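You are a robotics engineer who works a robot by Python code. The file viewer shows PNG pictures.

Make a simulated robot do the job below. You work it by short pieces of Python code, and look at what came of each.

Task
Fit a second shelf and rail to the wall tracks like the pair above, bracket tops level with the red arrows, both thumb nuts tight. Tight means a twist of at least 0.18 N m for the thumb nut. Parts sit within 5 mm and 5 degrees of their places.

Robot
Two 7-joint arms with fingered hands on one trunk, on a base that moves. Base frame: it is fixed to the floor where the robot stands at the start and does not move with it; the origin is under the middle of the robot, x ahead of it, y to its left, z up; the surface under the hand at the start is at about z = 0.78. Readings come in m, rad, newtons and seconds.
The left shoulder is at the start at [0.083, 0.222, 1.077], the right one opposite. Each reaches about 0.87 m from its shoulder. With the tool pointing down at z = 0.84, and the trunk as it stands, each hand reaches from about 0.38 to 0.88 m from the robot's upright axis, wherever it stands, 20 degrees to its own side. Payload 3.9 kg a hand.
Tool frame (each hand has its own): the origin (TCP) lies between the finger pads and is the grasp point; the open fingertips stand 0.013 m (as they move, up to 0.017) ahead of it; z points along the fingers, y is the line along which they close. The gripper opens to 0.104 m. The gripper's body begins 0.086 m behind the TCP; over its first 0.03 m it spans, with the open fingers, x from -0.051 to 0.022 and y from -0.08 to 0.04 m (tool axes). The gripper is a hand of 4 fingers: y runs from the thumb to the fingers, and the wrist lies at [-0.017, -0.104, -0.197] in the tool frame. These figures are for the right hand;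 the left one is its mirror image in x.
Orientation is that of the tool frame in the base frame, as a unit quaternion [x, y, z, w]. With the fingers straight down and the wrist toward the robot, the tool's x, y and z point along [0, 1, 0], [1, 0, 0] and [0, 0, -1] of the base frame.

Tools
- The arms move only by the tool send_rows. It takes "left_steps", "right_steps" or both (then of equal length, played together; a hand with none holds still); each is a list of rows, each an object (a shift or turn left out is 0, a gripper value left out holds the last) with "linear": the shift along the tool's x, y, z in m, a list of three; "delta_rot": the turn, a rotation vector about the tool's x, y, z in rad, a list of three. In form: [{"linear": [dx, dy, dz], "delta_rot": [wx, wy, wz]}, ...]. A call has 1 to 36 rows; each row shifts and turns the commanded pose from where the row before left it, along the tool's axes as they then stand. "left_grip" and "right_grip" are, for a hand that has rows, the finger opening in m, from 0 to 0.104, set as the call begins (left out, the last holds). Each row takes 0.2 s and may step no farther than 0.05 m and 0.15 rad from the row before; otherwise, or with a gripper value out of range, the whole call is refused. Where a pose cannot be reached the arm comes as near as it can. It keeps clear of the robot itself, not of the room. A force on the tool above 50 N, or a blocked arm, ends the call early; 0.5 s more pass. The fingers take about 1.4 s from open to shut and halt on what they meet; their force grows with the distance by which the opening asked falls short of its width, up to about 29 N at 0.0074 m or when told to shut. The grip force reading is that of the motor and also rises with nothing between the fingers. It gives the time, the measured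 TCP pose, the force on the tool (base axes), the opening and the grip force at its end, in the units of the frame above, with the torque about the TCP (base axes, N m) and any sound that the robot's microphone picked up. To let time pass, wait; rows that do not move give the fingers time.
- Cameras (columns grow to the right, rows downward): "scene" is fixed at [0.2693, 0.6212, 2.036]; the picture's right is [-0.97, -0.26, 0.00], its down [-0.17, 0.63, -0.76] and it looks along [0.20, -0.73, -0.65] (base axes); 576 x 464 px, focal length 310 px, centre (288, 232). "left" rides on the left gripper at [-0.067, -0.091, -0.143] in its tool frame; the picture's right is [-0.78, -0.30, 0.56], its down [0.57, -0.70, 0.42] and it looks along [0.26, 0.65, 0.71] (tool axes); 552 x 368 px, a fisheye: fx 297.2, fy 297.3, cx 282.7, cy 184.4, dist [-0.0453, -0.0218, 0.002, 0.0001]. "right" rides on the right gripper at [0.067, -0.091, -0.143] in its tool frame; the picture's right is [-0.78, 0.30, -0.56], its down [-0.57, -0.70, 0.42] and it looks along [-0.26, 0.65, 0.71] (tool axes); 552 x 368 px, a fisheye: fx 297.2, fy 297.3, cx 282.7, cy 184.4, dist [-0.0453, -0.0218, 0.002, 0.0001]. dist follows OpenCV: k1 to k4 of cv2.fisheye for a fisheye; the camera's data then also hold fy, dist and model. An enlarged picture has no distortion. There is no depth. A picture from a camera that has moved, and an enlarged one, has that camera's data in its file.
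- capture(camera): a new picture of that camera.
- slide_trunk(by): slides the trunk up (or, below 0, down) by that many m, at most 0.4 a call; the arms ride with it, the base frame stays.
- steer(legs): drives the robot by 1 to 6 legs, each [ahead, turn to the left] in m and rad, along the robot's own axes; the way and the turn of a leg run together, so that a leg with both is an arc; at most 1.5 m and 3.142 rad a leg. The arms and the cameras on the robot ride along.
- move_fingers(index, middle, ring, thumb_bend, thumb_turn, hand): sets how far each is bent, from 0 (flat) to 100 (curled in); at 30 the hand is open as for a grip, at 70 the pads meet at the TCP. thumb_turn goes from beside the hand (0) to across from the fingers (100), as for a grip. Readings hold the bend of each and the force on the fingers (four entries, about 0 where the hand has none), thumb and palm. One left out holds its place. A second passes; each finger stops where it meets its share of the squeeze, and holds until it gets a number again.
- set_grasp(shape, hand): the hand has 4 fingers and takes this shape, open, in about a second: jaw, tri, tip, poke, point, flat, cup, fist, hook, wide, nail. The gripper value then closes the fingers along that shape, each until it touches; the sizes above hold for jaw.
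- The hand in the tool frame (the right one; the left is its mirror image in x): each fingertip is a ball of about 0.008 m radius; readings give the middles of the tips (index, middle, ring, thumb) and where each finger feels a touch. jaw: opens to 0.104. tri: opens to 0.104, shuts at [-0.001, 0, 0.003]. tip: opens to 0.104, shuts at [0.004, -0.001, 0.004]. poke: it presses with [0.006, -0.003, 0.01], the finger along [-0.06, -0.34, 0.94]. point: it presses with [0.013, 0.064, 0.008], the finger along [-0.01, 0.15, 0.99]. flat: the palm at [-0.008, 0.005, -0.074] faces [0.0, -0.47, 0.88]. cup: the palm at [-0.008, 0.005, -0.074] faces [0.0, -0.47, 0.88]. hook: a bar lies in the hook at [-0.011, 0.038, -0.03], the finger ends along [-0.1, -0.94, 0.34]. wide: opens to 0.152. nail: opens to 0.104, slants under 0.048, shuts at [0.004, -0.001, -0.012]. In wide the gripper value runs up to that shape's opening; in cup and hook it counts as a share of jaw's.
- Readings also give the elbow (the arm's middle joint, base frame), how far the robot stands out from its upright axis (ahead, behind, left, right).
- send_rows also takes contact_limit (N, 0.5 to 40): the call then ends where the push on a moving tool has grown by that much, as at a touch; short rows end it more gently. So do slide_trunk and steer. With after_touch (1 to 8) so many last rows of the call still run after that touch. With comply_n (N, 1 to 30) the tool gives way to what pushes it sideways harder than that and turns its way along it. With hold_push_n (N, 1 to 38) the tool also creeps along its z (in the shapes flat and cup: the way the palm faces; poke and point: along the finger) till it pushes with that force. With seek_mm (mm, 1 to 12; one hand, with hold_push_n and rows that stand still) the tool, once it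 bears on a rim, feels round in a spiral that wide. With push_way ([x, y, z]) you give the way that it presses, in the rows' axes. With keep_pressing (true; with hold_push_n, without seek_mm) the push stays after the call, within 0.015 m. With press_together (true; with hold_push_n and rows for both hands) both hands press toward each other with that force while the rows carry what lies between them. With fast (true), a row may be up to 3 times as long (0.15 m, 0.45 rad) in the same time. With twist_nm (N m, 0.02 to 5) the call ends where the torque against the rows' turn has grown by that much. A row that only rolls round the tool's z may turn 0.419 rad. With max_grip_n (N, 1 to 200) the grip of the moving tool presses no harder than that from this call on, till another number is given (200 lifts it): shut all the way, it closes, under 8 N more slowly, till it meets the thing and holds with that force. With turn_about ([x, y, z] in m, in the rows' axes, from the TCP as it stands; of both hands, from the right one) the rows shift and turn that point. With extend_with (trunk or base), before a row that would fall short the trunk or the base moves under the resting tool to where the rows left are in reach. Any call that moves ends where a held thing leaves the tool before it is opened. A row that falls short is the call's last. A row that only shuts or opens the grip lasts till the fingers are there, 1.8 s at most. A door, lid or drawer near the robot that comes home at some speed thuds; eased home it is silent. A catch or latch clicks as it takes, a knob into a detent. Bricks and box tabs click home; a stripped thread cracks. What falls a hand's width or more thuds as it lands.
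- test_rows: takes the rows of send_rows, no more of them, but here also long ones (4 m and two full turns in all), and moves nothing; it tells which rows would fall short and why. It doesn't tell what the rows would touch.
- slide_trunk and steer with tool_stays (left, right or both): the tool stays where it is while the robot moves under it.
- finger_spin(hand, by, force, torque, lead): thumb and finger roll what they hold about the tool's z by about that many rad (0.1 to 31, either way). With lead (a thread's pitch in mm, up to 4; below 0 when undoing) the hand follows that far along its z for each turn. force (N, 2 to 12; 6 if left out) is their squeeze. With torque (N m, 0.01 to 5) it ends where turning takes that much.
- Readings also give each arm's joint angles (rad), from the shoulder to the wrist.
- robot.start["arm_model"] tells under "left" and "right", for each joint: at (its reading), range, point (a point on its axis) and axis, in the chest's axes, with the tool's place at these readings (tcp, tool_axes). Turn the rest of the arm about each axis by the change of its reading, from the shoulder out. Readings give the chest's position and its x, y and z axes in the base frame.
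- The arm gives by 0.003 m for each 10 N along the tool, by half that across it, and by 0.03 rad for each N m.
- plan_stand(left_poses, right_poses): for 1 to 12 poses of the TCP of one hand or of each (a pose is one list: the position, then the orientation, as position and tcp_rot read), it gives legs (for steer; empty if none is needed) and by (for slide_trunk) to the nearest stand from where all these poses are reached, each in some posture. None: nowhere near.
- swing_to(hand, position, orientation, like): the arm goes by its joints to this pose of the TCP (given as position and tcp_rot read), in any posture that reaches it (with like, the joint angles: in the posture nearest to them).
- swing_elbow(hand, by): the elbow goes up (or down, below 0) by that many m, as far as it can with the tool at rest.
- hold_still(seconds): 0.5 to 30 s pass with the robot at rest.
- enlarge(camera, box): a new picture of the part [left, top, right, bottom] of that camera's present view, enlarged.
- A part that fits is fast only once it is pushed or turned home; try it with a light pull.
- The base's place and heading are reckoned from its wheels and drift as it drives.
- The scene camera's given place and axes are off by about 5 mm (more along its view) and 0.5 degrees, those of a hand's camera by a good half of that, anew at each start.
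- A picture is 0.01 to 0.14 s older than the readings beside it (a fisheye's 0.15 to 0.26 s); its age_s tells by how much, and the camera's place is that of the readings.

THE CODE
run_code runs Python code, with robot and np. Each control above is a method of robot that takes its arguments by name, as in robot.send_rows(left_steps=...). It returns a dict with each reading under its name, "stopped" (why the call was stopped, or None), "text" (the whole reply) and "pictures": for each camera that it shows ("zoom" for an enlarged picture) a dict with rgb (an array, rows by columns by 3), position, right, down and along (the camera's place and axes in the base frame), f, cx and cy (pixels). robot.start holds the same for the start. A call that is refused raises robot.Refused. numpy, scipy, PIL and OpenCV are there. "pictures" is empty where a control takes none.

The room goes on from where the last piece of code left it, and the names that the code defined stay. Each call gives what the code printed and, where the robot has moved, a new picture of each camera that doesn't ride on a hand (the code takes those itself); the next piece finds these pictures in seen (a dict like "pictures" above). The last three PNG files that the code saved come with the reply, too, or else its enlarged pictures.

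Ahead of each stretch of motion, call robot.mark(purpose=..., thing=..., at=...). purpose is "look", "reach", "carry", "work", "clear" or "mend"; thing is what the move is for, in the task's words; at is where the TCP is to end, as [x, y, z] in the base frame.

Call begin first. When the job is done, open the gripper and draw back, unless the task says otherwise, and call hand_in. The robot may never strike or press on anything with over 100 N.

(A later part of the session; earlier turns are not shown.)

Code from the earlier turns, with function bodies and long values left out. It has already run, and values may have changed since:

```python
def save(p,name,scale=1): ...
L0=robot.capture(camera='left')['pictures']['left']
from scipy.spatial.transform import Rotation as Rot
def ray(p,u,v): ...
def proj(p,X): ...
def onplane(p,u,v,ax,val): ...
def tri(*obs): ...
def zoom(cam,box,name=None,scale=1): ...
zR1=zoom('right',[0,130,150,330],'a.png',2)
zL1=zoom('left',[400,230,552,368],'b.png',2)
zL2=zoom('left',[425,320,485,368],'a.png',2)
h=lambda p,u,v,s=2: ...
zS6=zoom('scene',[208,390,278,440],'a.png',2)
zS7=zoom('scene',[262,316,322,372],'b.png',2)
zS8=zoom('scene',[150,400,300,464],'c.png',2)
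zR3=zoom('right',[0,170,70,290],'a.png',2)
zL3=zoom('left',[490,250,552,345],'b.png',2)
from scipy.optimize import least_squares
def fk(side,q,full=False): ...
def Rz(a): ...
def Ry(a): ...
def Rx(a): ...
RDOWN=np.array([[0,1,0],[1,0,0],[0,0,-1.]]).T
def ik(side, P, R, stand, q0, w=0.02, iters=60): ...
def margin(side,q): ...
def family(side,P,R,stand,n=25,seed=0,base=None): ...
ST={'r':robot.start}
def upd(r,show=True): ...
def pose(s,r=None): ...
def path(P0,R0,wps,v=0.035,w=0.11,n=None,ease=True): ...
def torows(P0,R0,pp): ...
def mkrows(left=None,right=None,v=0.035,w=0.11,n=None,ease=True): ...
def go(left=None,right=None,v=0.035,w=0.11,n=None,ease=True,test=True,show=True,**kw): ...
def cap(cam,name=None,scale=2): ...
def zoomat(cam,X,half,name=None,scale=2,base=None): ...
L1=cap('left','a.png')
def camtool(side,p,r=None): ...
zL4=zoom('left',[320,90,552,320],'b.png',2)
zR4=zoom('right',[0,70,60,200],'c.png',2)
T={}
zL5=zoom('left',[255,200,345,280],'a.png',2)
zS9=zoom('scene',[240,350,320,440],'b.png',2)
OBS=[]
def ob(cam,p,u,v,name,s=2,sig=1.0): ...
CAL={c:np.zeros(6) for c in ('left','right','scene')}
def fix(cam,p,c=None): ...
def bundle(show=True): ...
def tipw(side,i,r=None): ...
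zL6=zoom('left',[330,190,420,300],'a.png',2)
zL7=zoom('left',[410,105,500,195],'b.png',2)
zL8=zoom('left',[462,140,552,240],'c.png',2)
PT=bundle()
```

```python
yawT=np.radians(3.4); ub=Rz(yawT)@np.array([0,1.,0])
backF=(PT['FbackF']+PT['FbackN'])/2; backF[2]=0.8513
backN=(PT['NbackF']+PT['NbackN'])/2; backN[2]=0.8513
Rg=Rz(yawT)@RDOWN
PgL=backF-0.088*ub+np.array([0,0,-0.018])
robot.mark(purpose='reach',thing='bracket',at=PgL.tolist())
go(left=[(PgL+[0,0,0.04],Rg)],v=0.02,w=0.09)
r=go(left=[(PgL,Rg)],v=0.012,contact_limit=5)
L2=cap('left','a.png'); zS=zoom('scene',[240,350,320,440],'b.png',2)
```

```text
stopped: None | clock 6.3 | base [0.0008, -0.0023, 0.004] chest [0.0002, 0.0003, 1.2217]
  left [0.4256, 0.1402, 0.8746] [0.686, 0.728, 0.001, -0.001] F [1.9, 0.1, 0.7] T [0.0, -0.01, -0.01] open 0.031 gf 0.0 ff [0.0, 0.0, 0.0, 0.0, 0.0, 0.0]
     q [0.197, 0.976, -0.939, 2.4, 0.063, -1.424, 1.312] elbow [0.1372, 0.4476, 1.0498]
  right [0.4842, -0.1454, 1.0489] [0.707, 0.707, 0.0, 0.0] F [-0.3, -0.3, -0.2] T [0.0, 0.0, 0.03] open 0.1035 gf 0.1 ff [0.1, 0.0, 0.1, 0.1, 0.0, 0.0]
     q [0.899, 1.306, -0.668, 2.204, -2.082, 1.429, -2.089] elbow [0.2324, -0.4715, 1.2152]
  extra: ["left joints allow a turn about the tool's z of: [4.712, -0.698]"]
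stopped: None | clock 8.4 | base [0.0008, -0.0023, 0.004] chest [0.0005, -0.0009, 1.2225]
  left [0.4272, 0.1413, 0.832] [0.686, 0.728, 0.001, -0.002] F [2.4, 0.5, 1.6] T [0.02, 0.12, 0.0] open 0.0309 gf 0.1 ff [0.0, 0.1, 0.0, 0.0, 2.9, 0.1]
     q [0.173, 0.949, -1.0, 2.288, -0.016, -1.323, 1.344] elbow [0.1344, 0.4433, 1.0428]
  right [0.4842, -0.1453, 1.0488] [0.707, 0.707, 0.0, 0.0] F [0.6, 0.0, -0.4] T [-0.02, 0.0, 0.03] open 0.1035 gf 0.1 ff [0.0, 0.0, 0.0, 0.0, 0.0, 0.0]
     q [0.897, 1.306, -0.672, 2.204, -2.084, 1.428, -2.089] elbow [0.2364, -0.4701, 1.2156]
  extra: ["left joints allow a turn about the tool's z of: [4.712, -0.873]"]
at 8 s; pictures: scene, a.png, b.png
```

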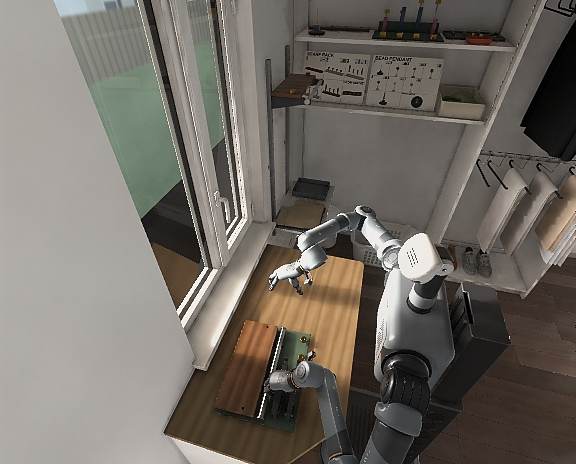

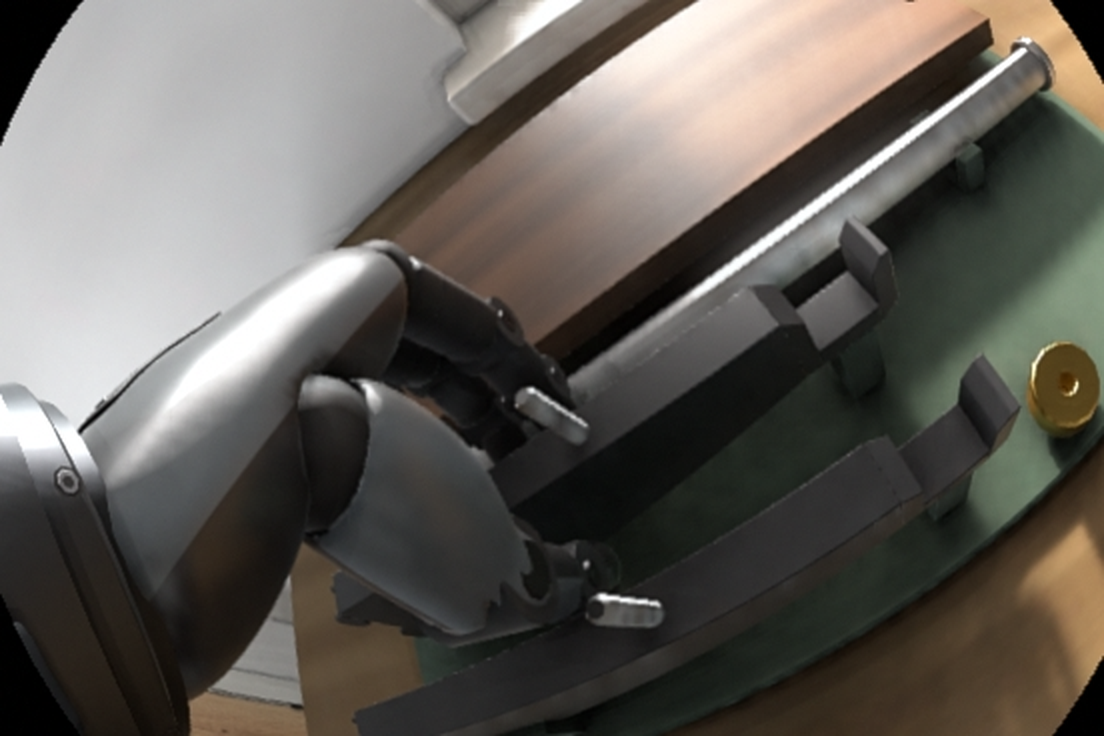

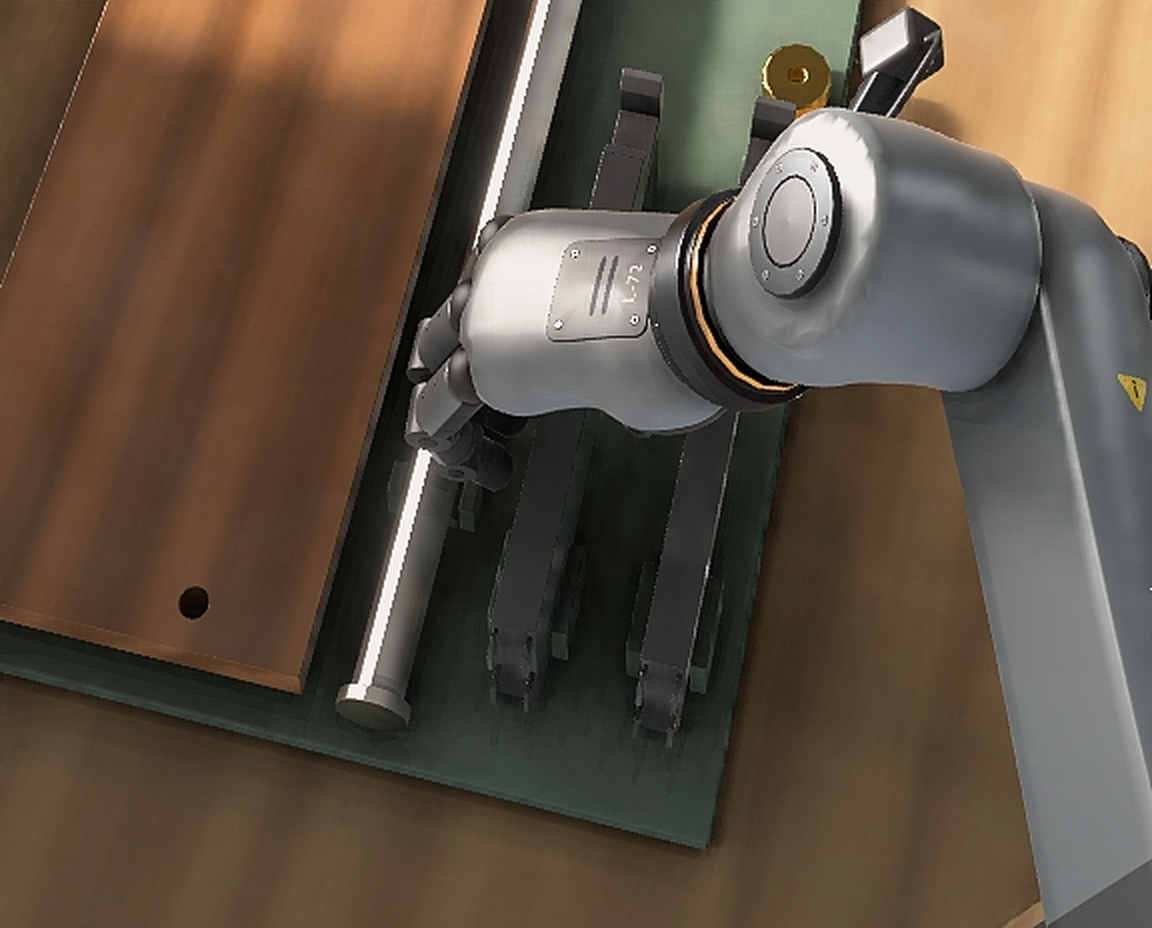

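```python
zL9=zoom('left',[365,95,460,190],'a.png',2)
zL10=zoom('left',[150,265,230,335],'b.png',2)
zL11=zoom('left',[245,170,335,250],'c.png',2)
zL12=zoom('left',[470,0,552,90])
zL13=zoom('left',[490,160,552,230])
robot.mark(purpose='reach',thing='bracket',at=PgL.tolist())
r=upd(robot.send_rows(left_steps=[{}],left_grip=0.0))
print(r['left_fingertips'])
```

```text
stopped: None | clock 10.1 | base [0.0008, -0.0023, 0.004] chest [0.0006, -0.001, 1.2225]
  left [0.4279, 0.1425, 0.8328] [0.687, 0.727, 0.001, -0.002] F [2.0, 0.0, 0.2] T [0.01, 0.01, -0.08] open 0.0125 gf 29.0 ff [14.5, 8.3, 4.5, 0.0, 25.4, 0.1]
     q [0.173, 0.951, -1.0, 2.288, -0.014, -1.319, 1.34] elbow [0.1315, 0.4409, 1.0382]
  right [0.4843, -0.1454, 1.0489] [0.707, 0.707, 0.0, 0.0] F [0.8, -0.1, 0.2] T [0.01, 0.0, -0.03] open 0.1035 gf 0.1 ff [0.1, 0.0, 0.0, 0.1, 0.0, 0.0]
     q [0.897, 1.306, -0.67, 2.204, -2.084, 1.428, -2.089] elbow [0.2364, -0.4701, 1.2156]
  extra: ["left joints allow a turn about the tool's z of: [4.712, -0.873]"]
[[-0.0082, 0.0146, 0.0032], [0.0116, 0.0145, 0.004], [0.0306, 0.0151, -0.0002], [0.0, -0.0117, 0.0014]]
at 10 s; pictures: scene, a.png, b.png, c.png
```

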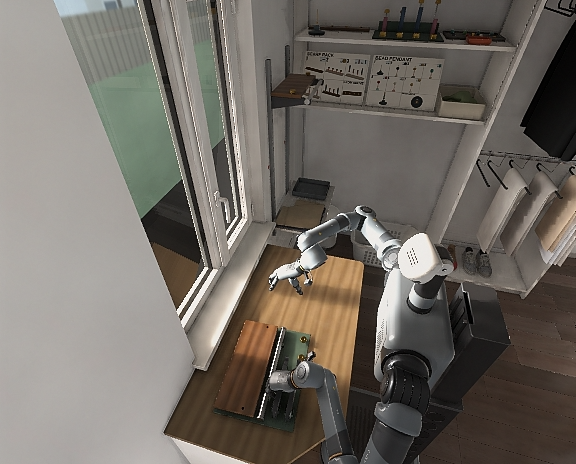

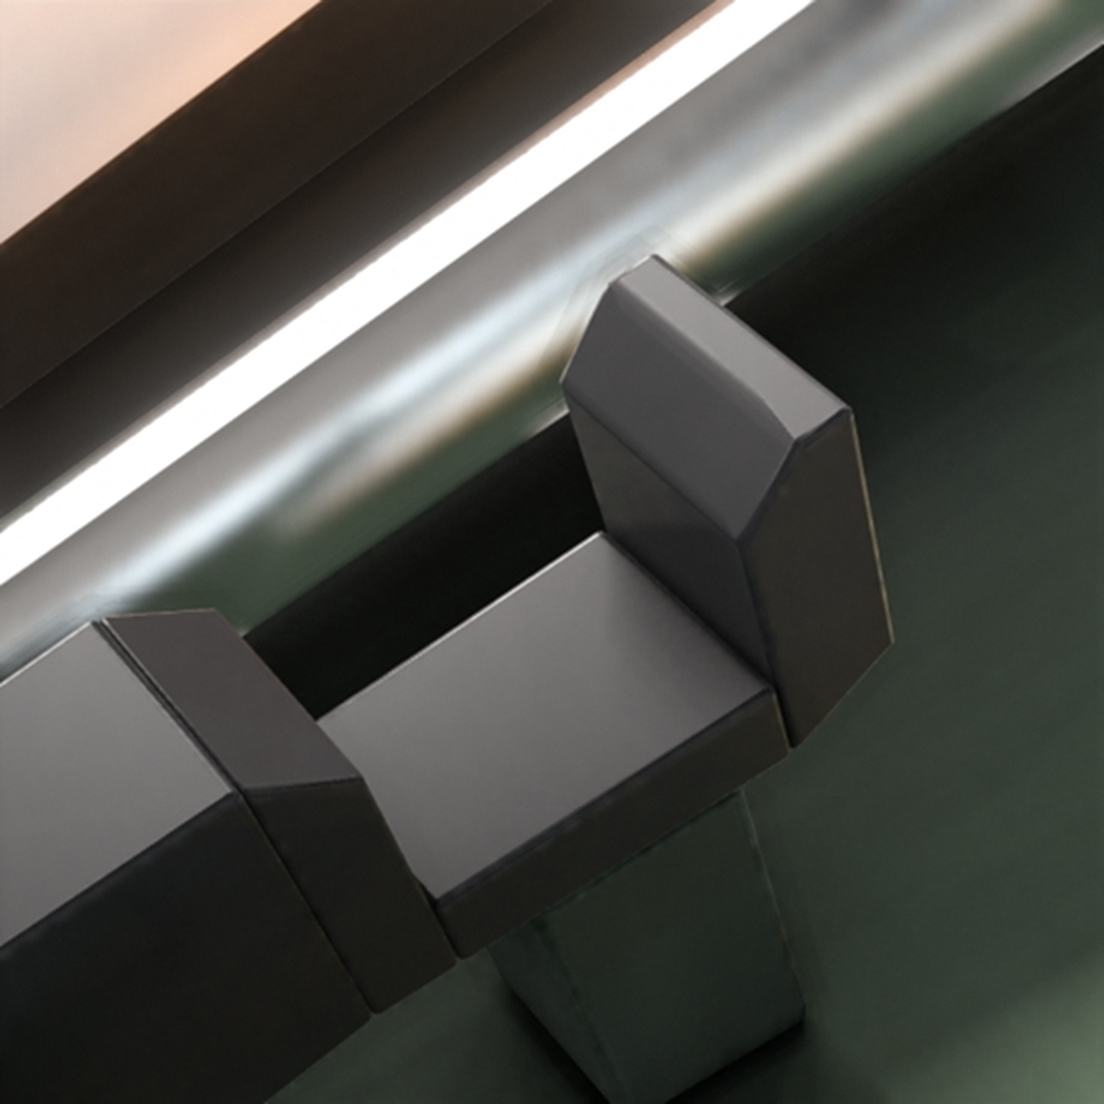

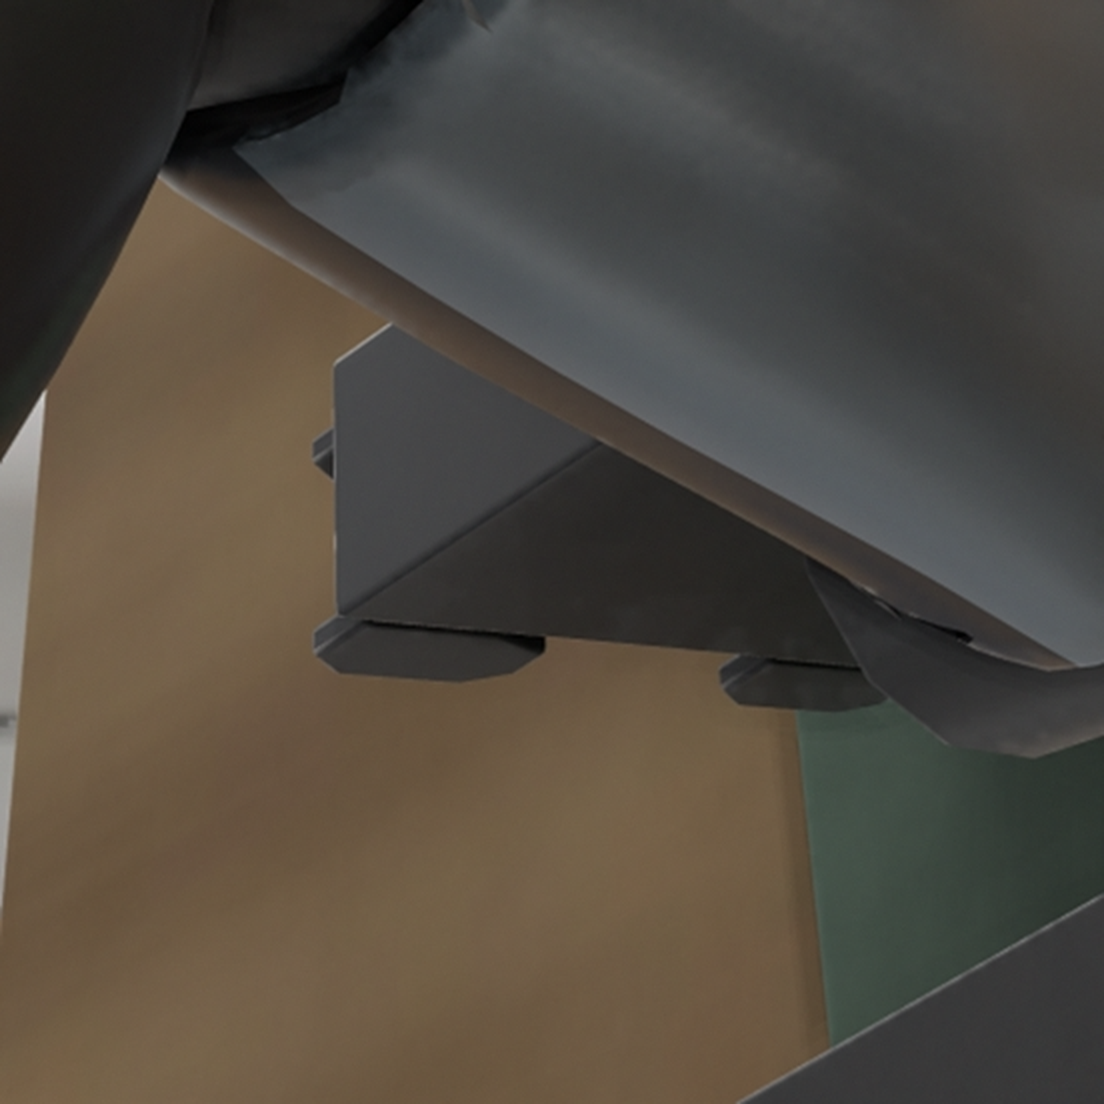

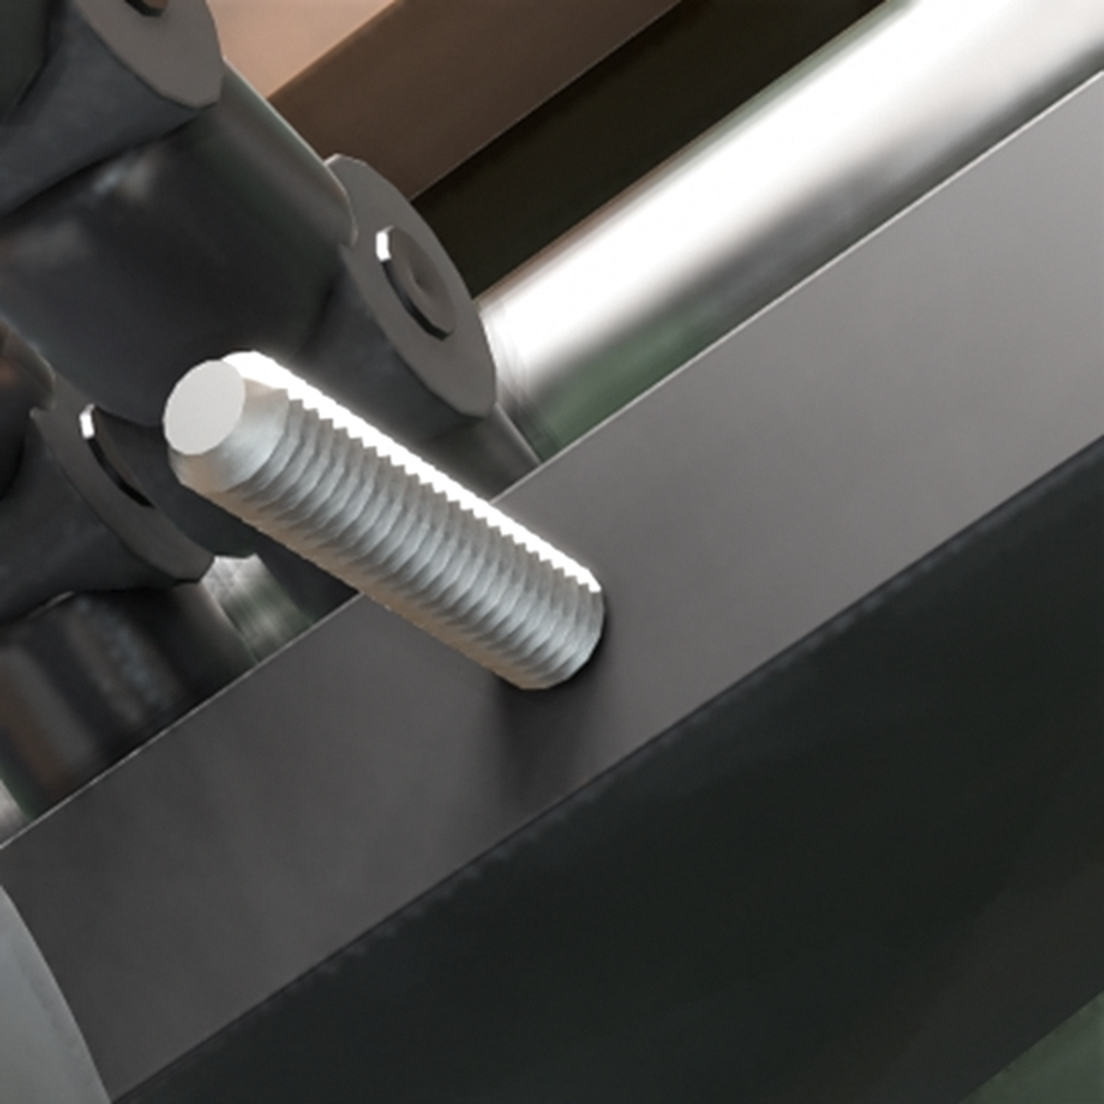

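```python
tiltR=0.42
RgR=Rz(yawT)@RDOWN@Ry(tiltR)
PgR=backN-0.080*ub+np.array([0,0,-0.016])
print(PgR, family('right',PgR,RgR,(0,0,0,1.222),n=8)[:2])
PL,RL=pose('left'); PR,RR=pose('right')
carL=np.array([0.45,0.31,1.12]); RcarL=Rz(-1.07)@RDOWN
a=mkrows(left=[(PL+[0,0,0.06],RL),(np.array([0.44,0.24,1.02]),Rz(-0.4)@RDOWN),(carL,RcarL)],v=0.03); print(len(a['left_steps']),robot.test_rows(**a)['text'])
preR=PgR+[0,0,0.05]
a=mkrows(right=[(np.array([0.41,0.04,0.98]),Rz(yawT)@RDOWN@Ry(0.3)),(preR,RgR)],v=0.03); print(len(a['right_steps']),robot.test_rows(**a)['text'])
```

```text
[0.3771 0.1451 0.8353] [(np.float64(0.13), array([ 1.32,  0.43, -1.67,  1.93, -2.73,  1.14, -0.92]), array([ 0.371, -0.248,  1.168]), array([0.278, 0.044, 1.008])), (np.float64(0.09), array([ 1.19,  0.46, -1.58,  1.94, -2.77,  1.17, -1.04]), array([ 0.359, -0.267,  1.137]), array([0.278, 0.044, 1.008]))]
17 every row is in reach
left fingertips at the last pose, as now bent (base frame): [[0.449, 0.293, 1.116], [0.467, 0.301, 1.115], [0.484, 0.311, 1.119], [0.444, 0.32, 1.117]]
15 right hand would fall short: row 14 (row 14: the arm would meet the other arm; short by 0.014 m and 0.017 rad; the last pose is in reach with the trunk moved by 0.15 m; with extend_with the robot looks for a place from which the rows are in reach)
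right fingertips at the last pose, as now bent (base frame): [[0.435, 0.161, 0.888], [0.437, 0.141, 0.878], [0.439, 0.117, 0.872], [0.317, 0.143, 0.885]]
at 10 s; pictures: scene
```

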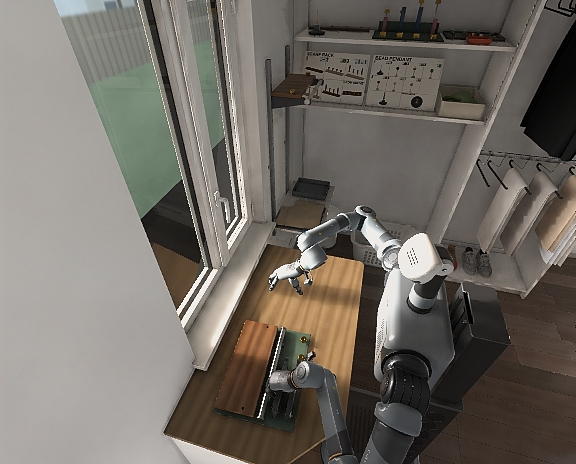

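```python
aL=mkrows(left=[(PL+[0,0,0.06],RL),(np.array([0.44,0.24,1.02]),Rz(-0.4)@RDOWN),(carL,RcarL)],v=0.03,n=18)['left_steps']
aR=mkrows(right=[(np.array([0.41,0.04,0.98]),Rz(yawT)@RDOWN@Ry(0.3)),(preR,RgR)],v=0.03,n=15)['right_steps']
t=robot.test_rows(left_steps=aL+[{}]*4,right_steps=[{}]*7+aR); print(t['text'])
if t['text'].startswith('every'):
    robot.mark(purpose='carry',thing='bracket',at=carL.tolist())
    upd(robot.send_rows(left_steps=aL+[{}]*4,right_steps=[{}]*7+aR,right_grip=0.036))
    L3=cap('left','a.png'); R3=cap('right','b.png')
```

```text
every row is in reach
left fingertips at the last pose, as now bent (base frame): [[0.449, 0.293, 1.116], [0.467, 0.302, 1.115], [0.484, 0.311, 1.119], [0.444, 0.32, 1.117]]
right fingertips at the last pose, as now bent (base frame): [[0.435, 0.161, 0.888], [0.437, 0.141, 0.878], [0.439, 0.117, 0.872], [0.317, 0.143, 0.885]]
stopped: None | clock 15.0 | base [0.0008, -0.0023, 0.004] chest [0.0005, -0.0005, 1.2224]
  left [0.4492, 0.3097, 1.1198] [0.968, 0.249, -0.003, -0.001] F [-0.2, 0.1, -1.9] T [0.0, 0.01, 0.01] open 0.0121 gf 28.7 ff [16.0, 7.1, 3.7, 0.1, 26.7, 0.0]
     q [0.325, 0.808, 0.405, 2.187, 1.569, -1.963, -0.34] elbow [0.1791, 0.4314, 1.055]
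  right [0.3782, 0.1454, 0.8848] [0.671, 0.713, 0.14, -0.152] F [0.4, -0.8, 0.2] T [0.01, -0.04, 0.02] open 0.0349 gf 0.1 ff [0.1, 0.1, 0.1, 0.0, 0.1, 0.1]
     q [0.815, 0.48, -1.187, 2.049, -2.834, 1.333, -1.473] elbow [0.3051, -0.3011, 1.0508]
  extra: ["left joints allow a turn about the tool's z of: [2.793, -1.222]", "right joints allow a turn about the tool's z of: [5.061, -2.967]"]
at 15 s; pictures: scene, a.png, b.png
```

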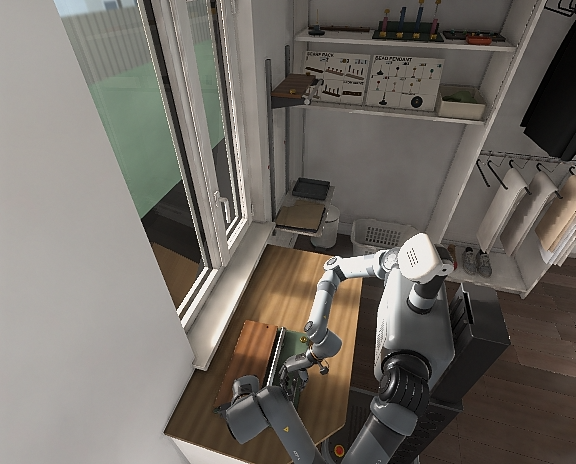

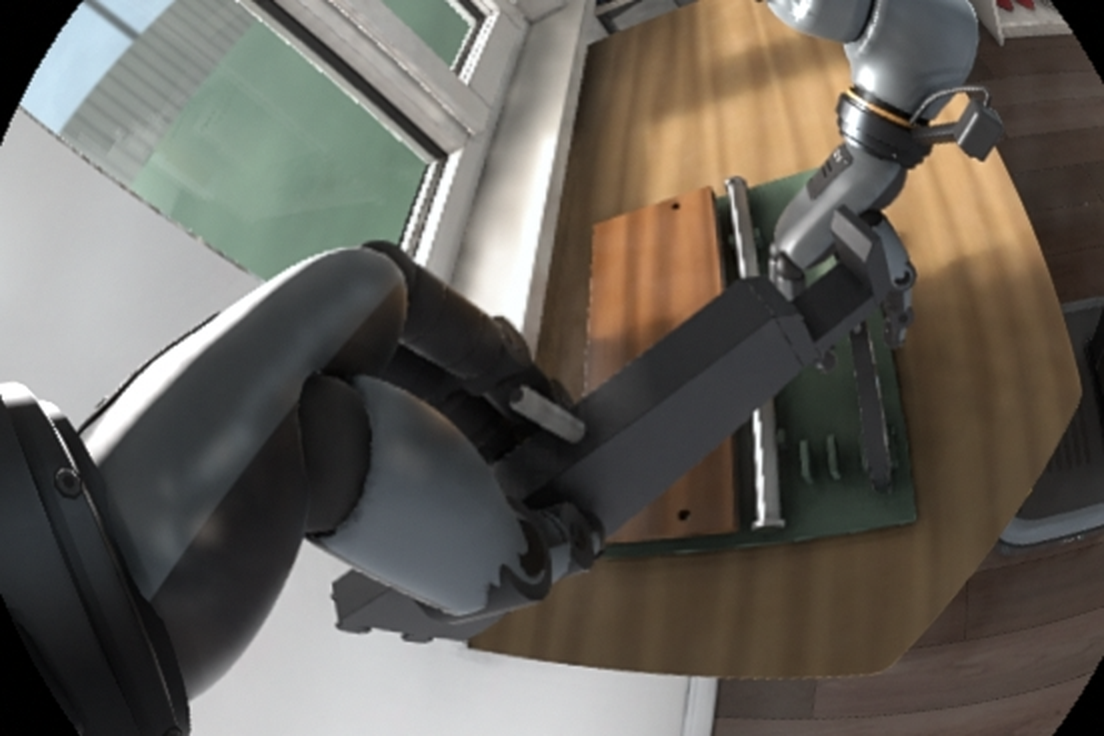

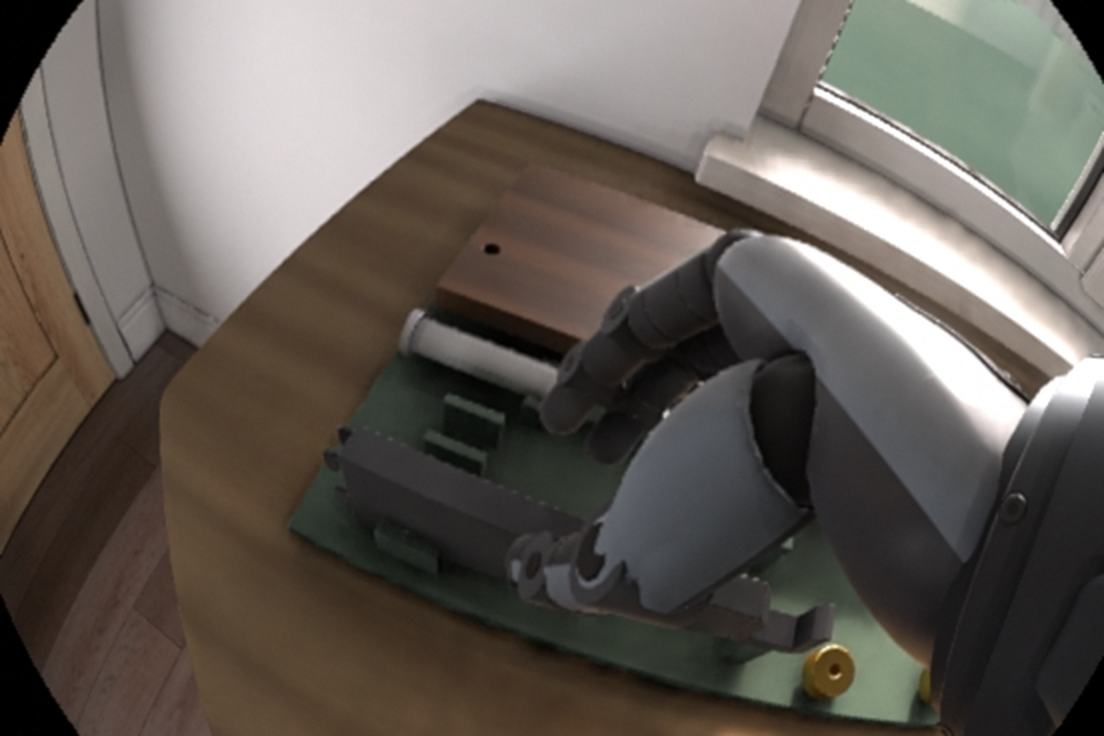

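```python
zR5=zoom('right',[135,190,225,280],'a.png',2)
zR6=zoom('right',[350,270,470,368],'b.png',2)
zL14=zoom('left',[320,190,470,290],'c.png',2)
zR7=zoom('right',[190,40,310,190])
zL15=zoom('left',[280,70,400,150])
zL16=zoom('left',[220,290,280,340])
```

```text
at 15 s; pictures: a.png, b.png, c.png
```

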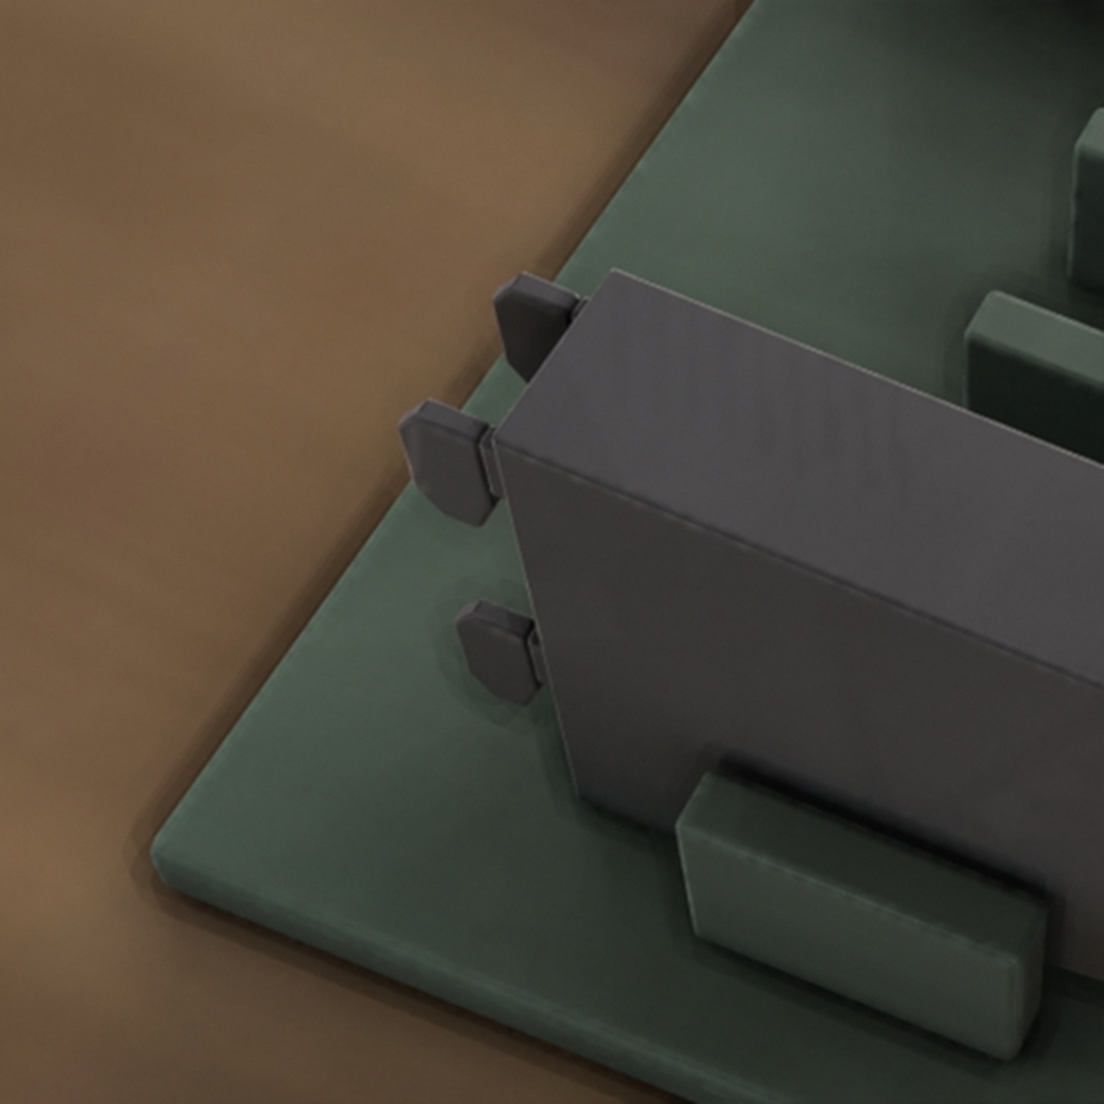

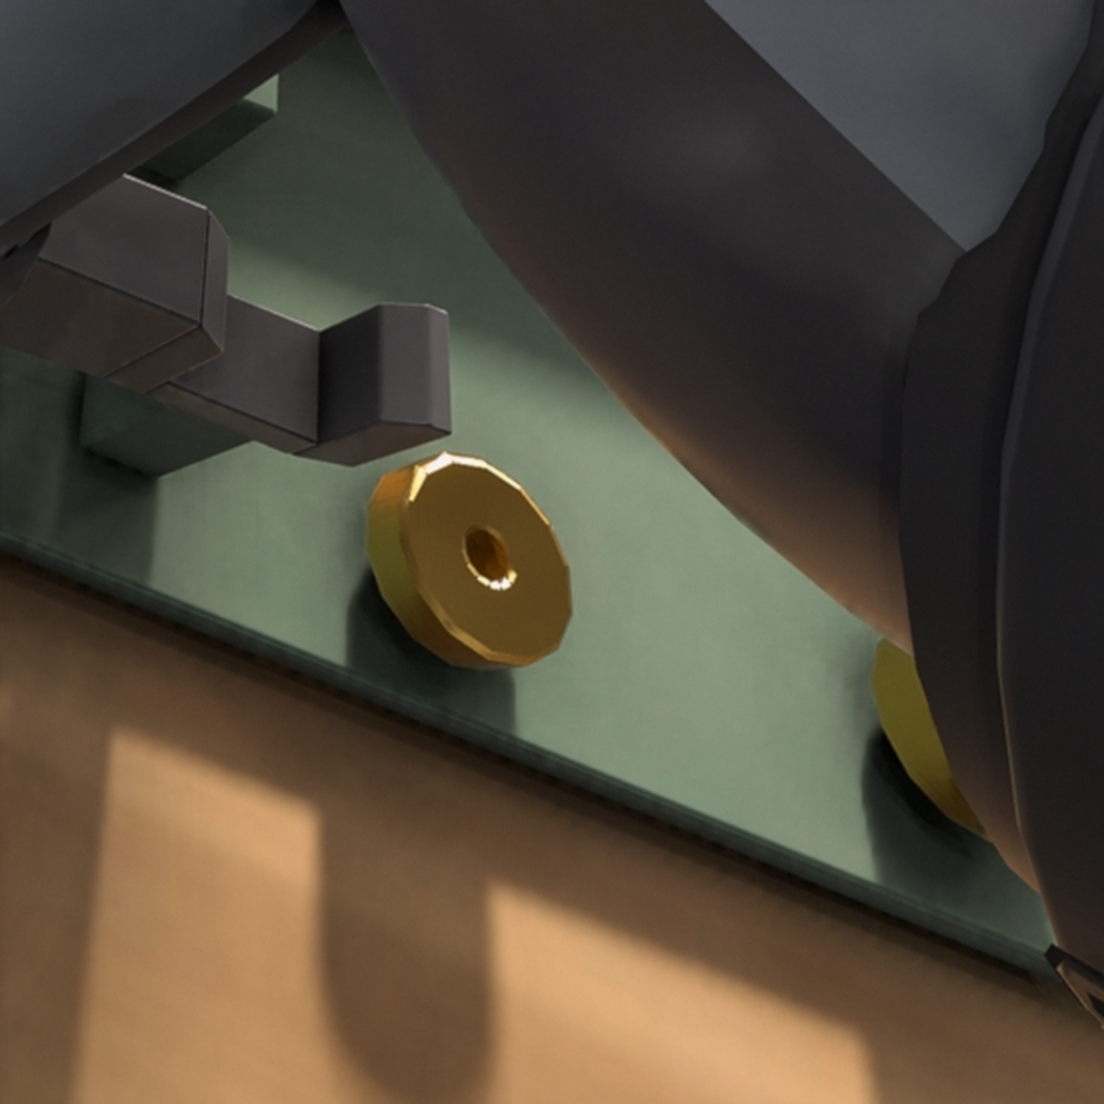

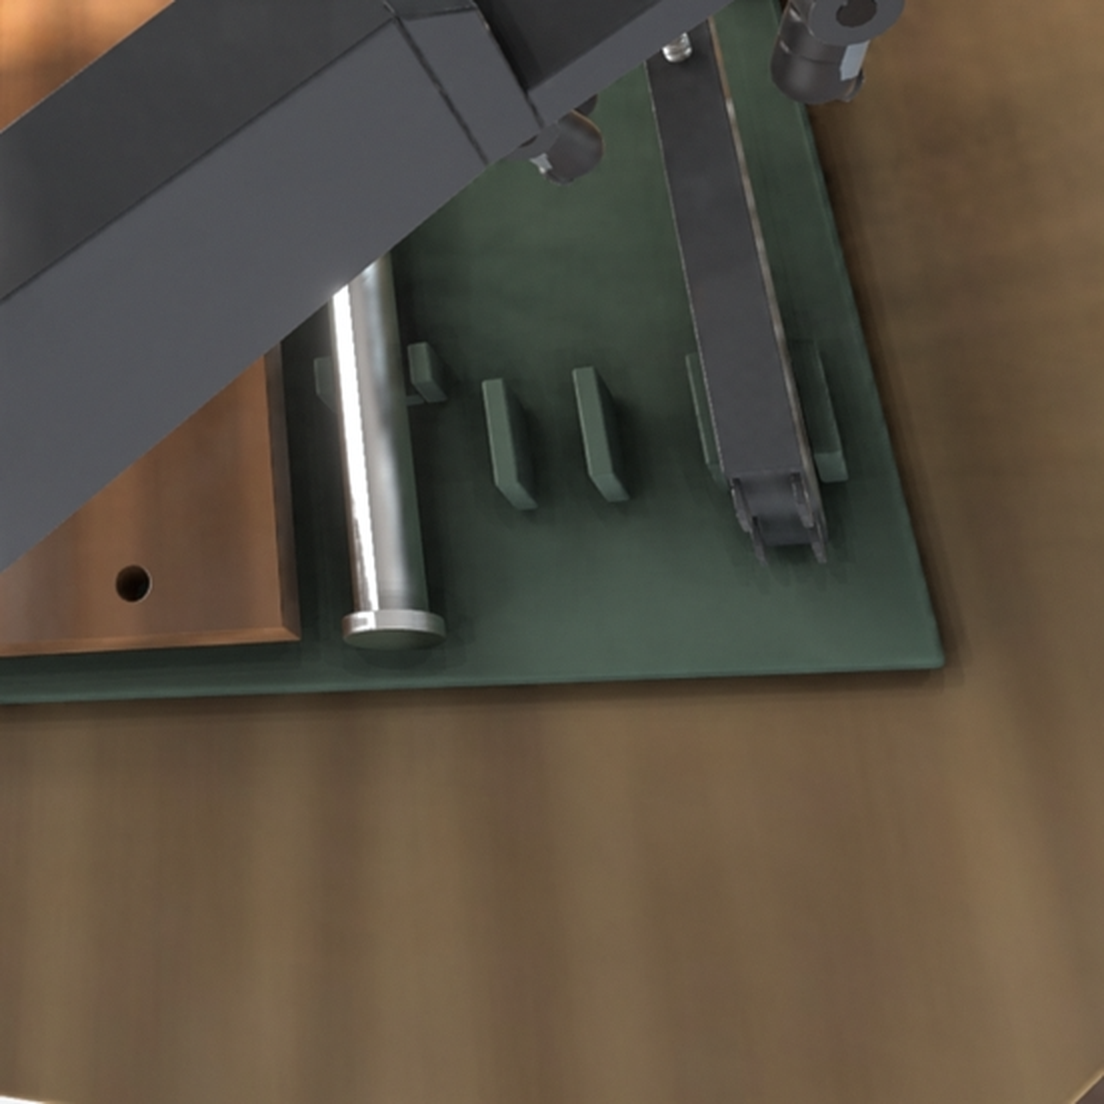

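```python
save(zR7,'a.png',2); save(zL15,'b.png',2); save(zL12,'c.png',2)
```

```text
at 15 s; pictures: a.png, b.png, c.png
```

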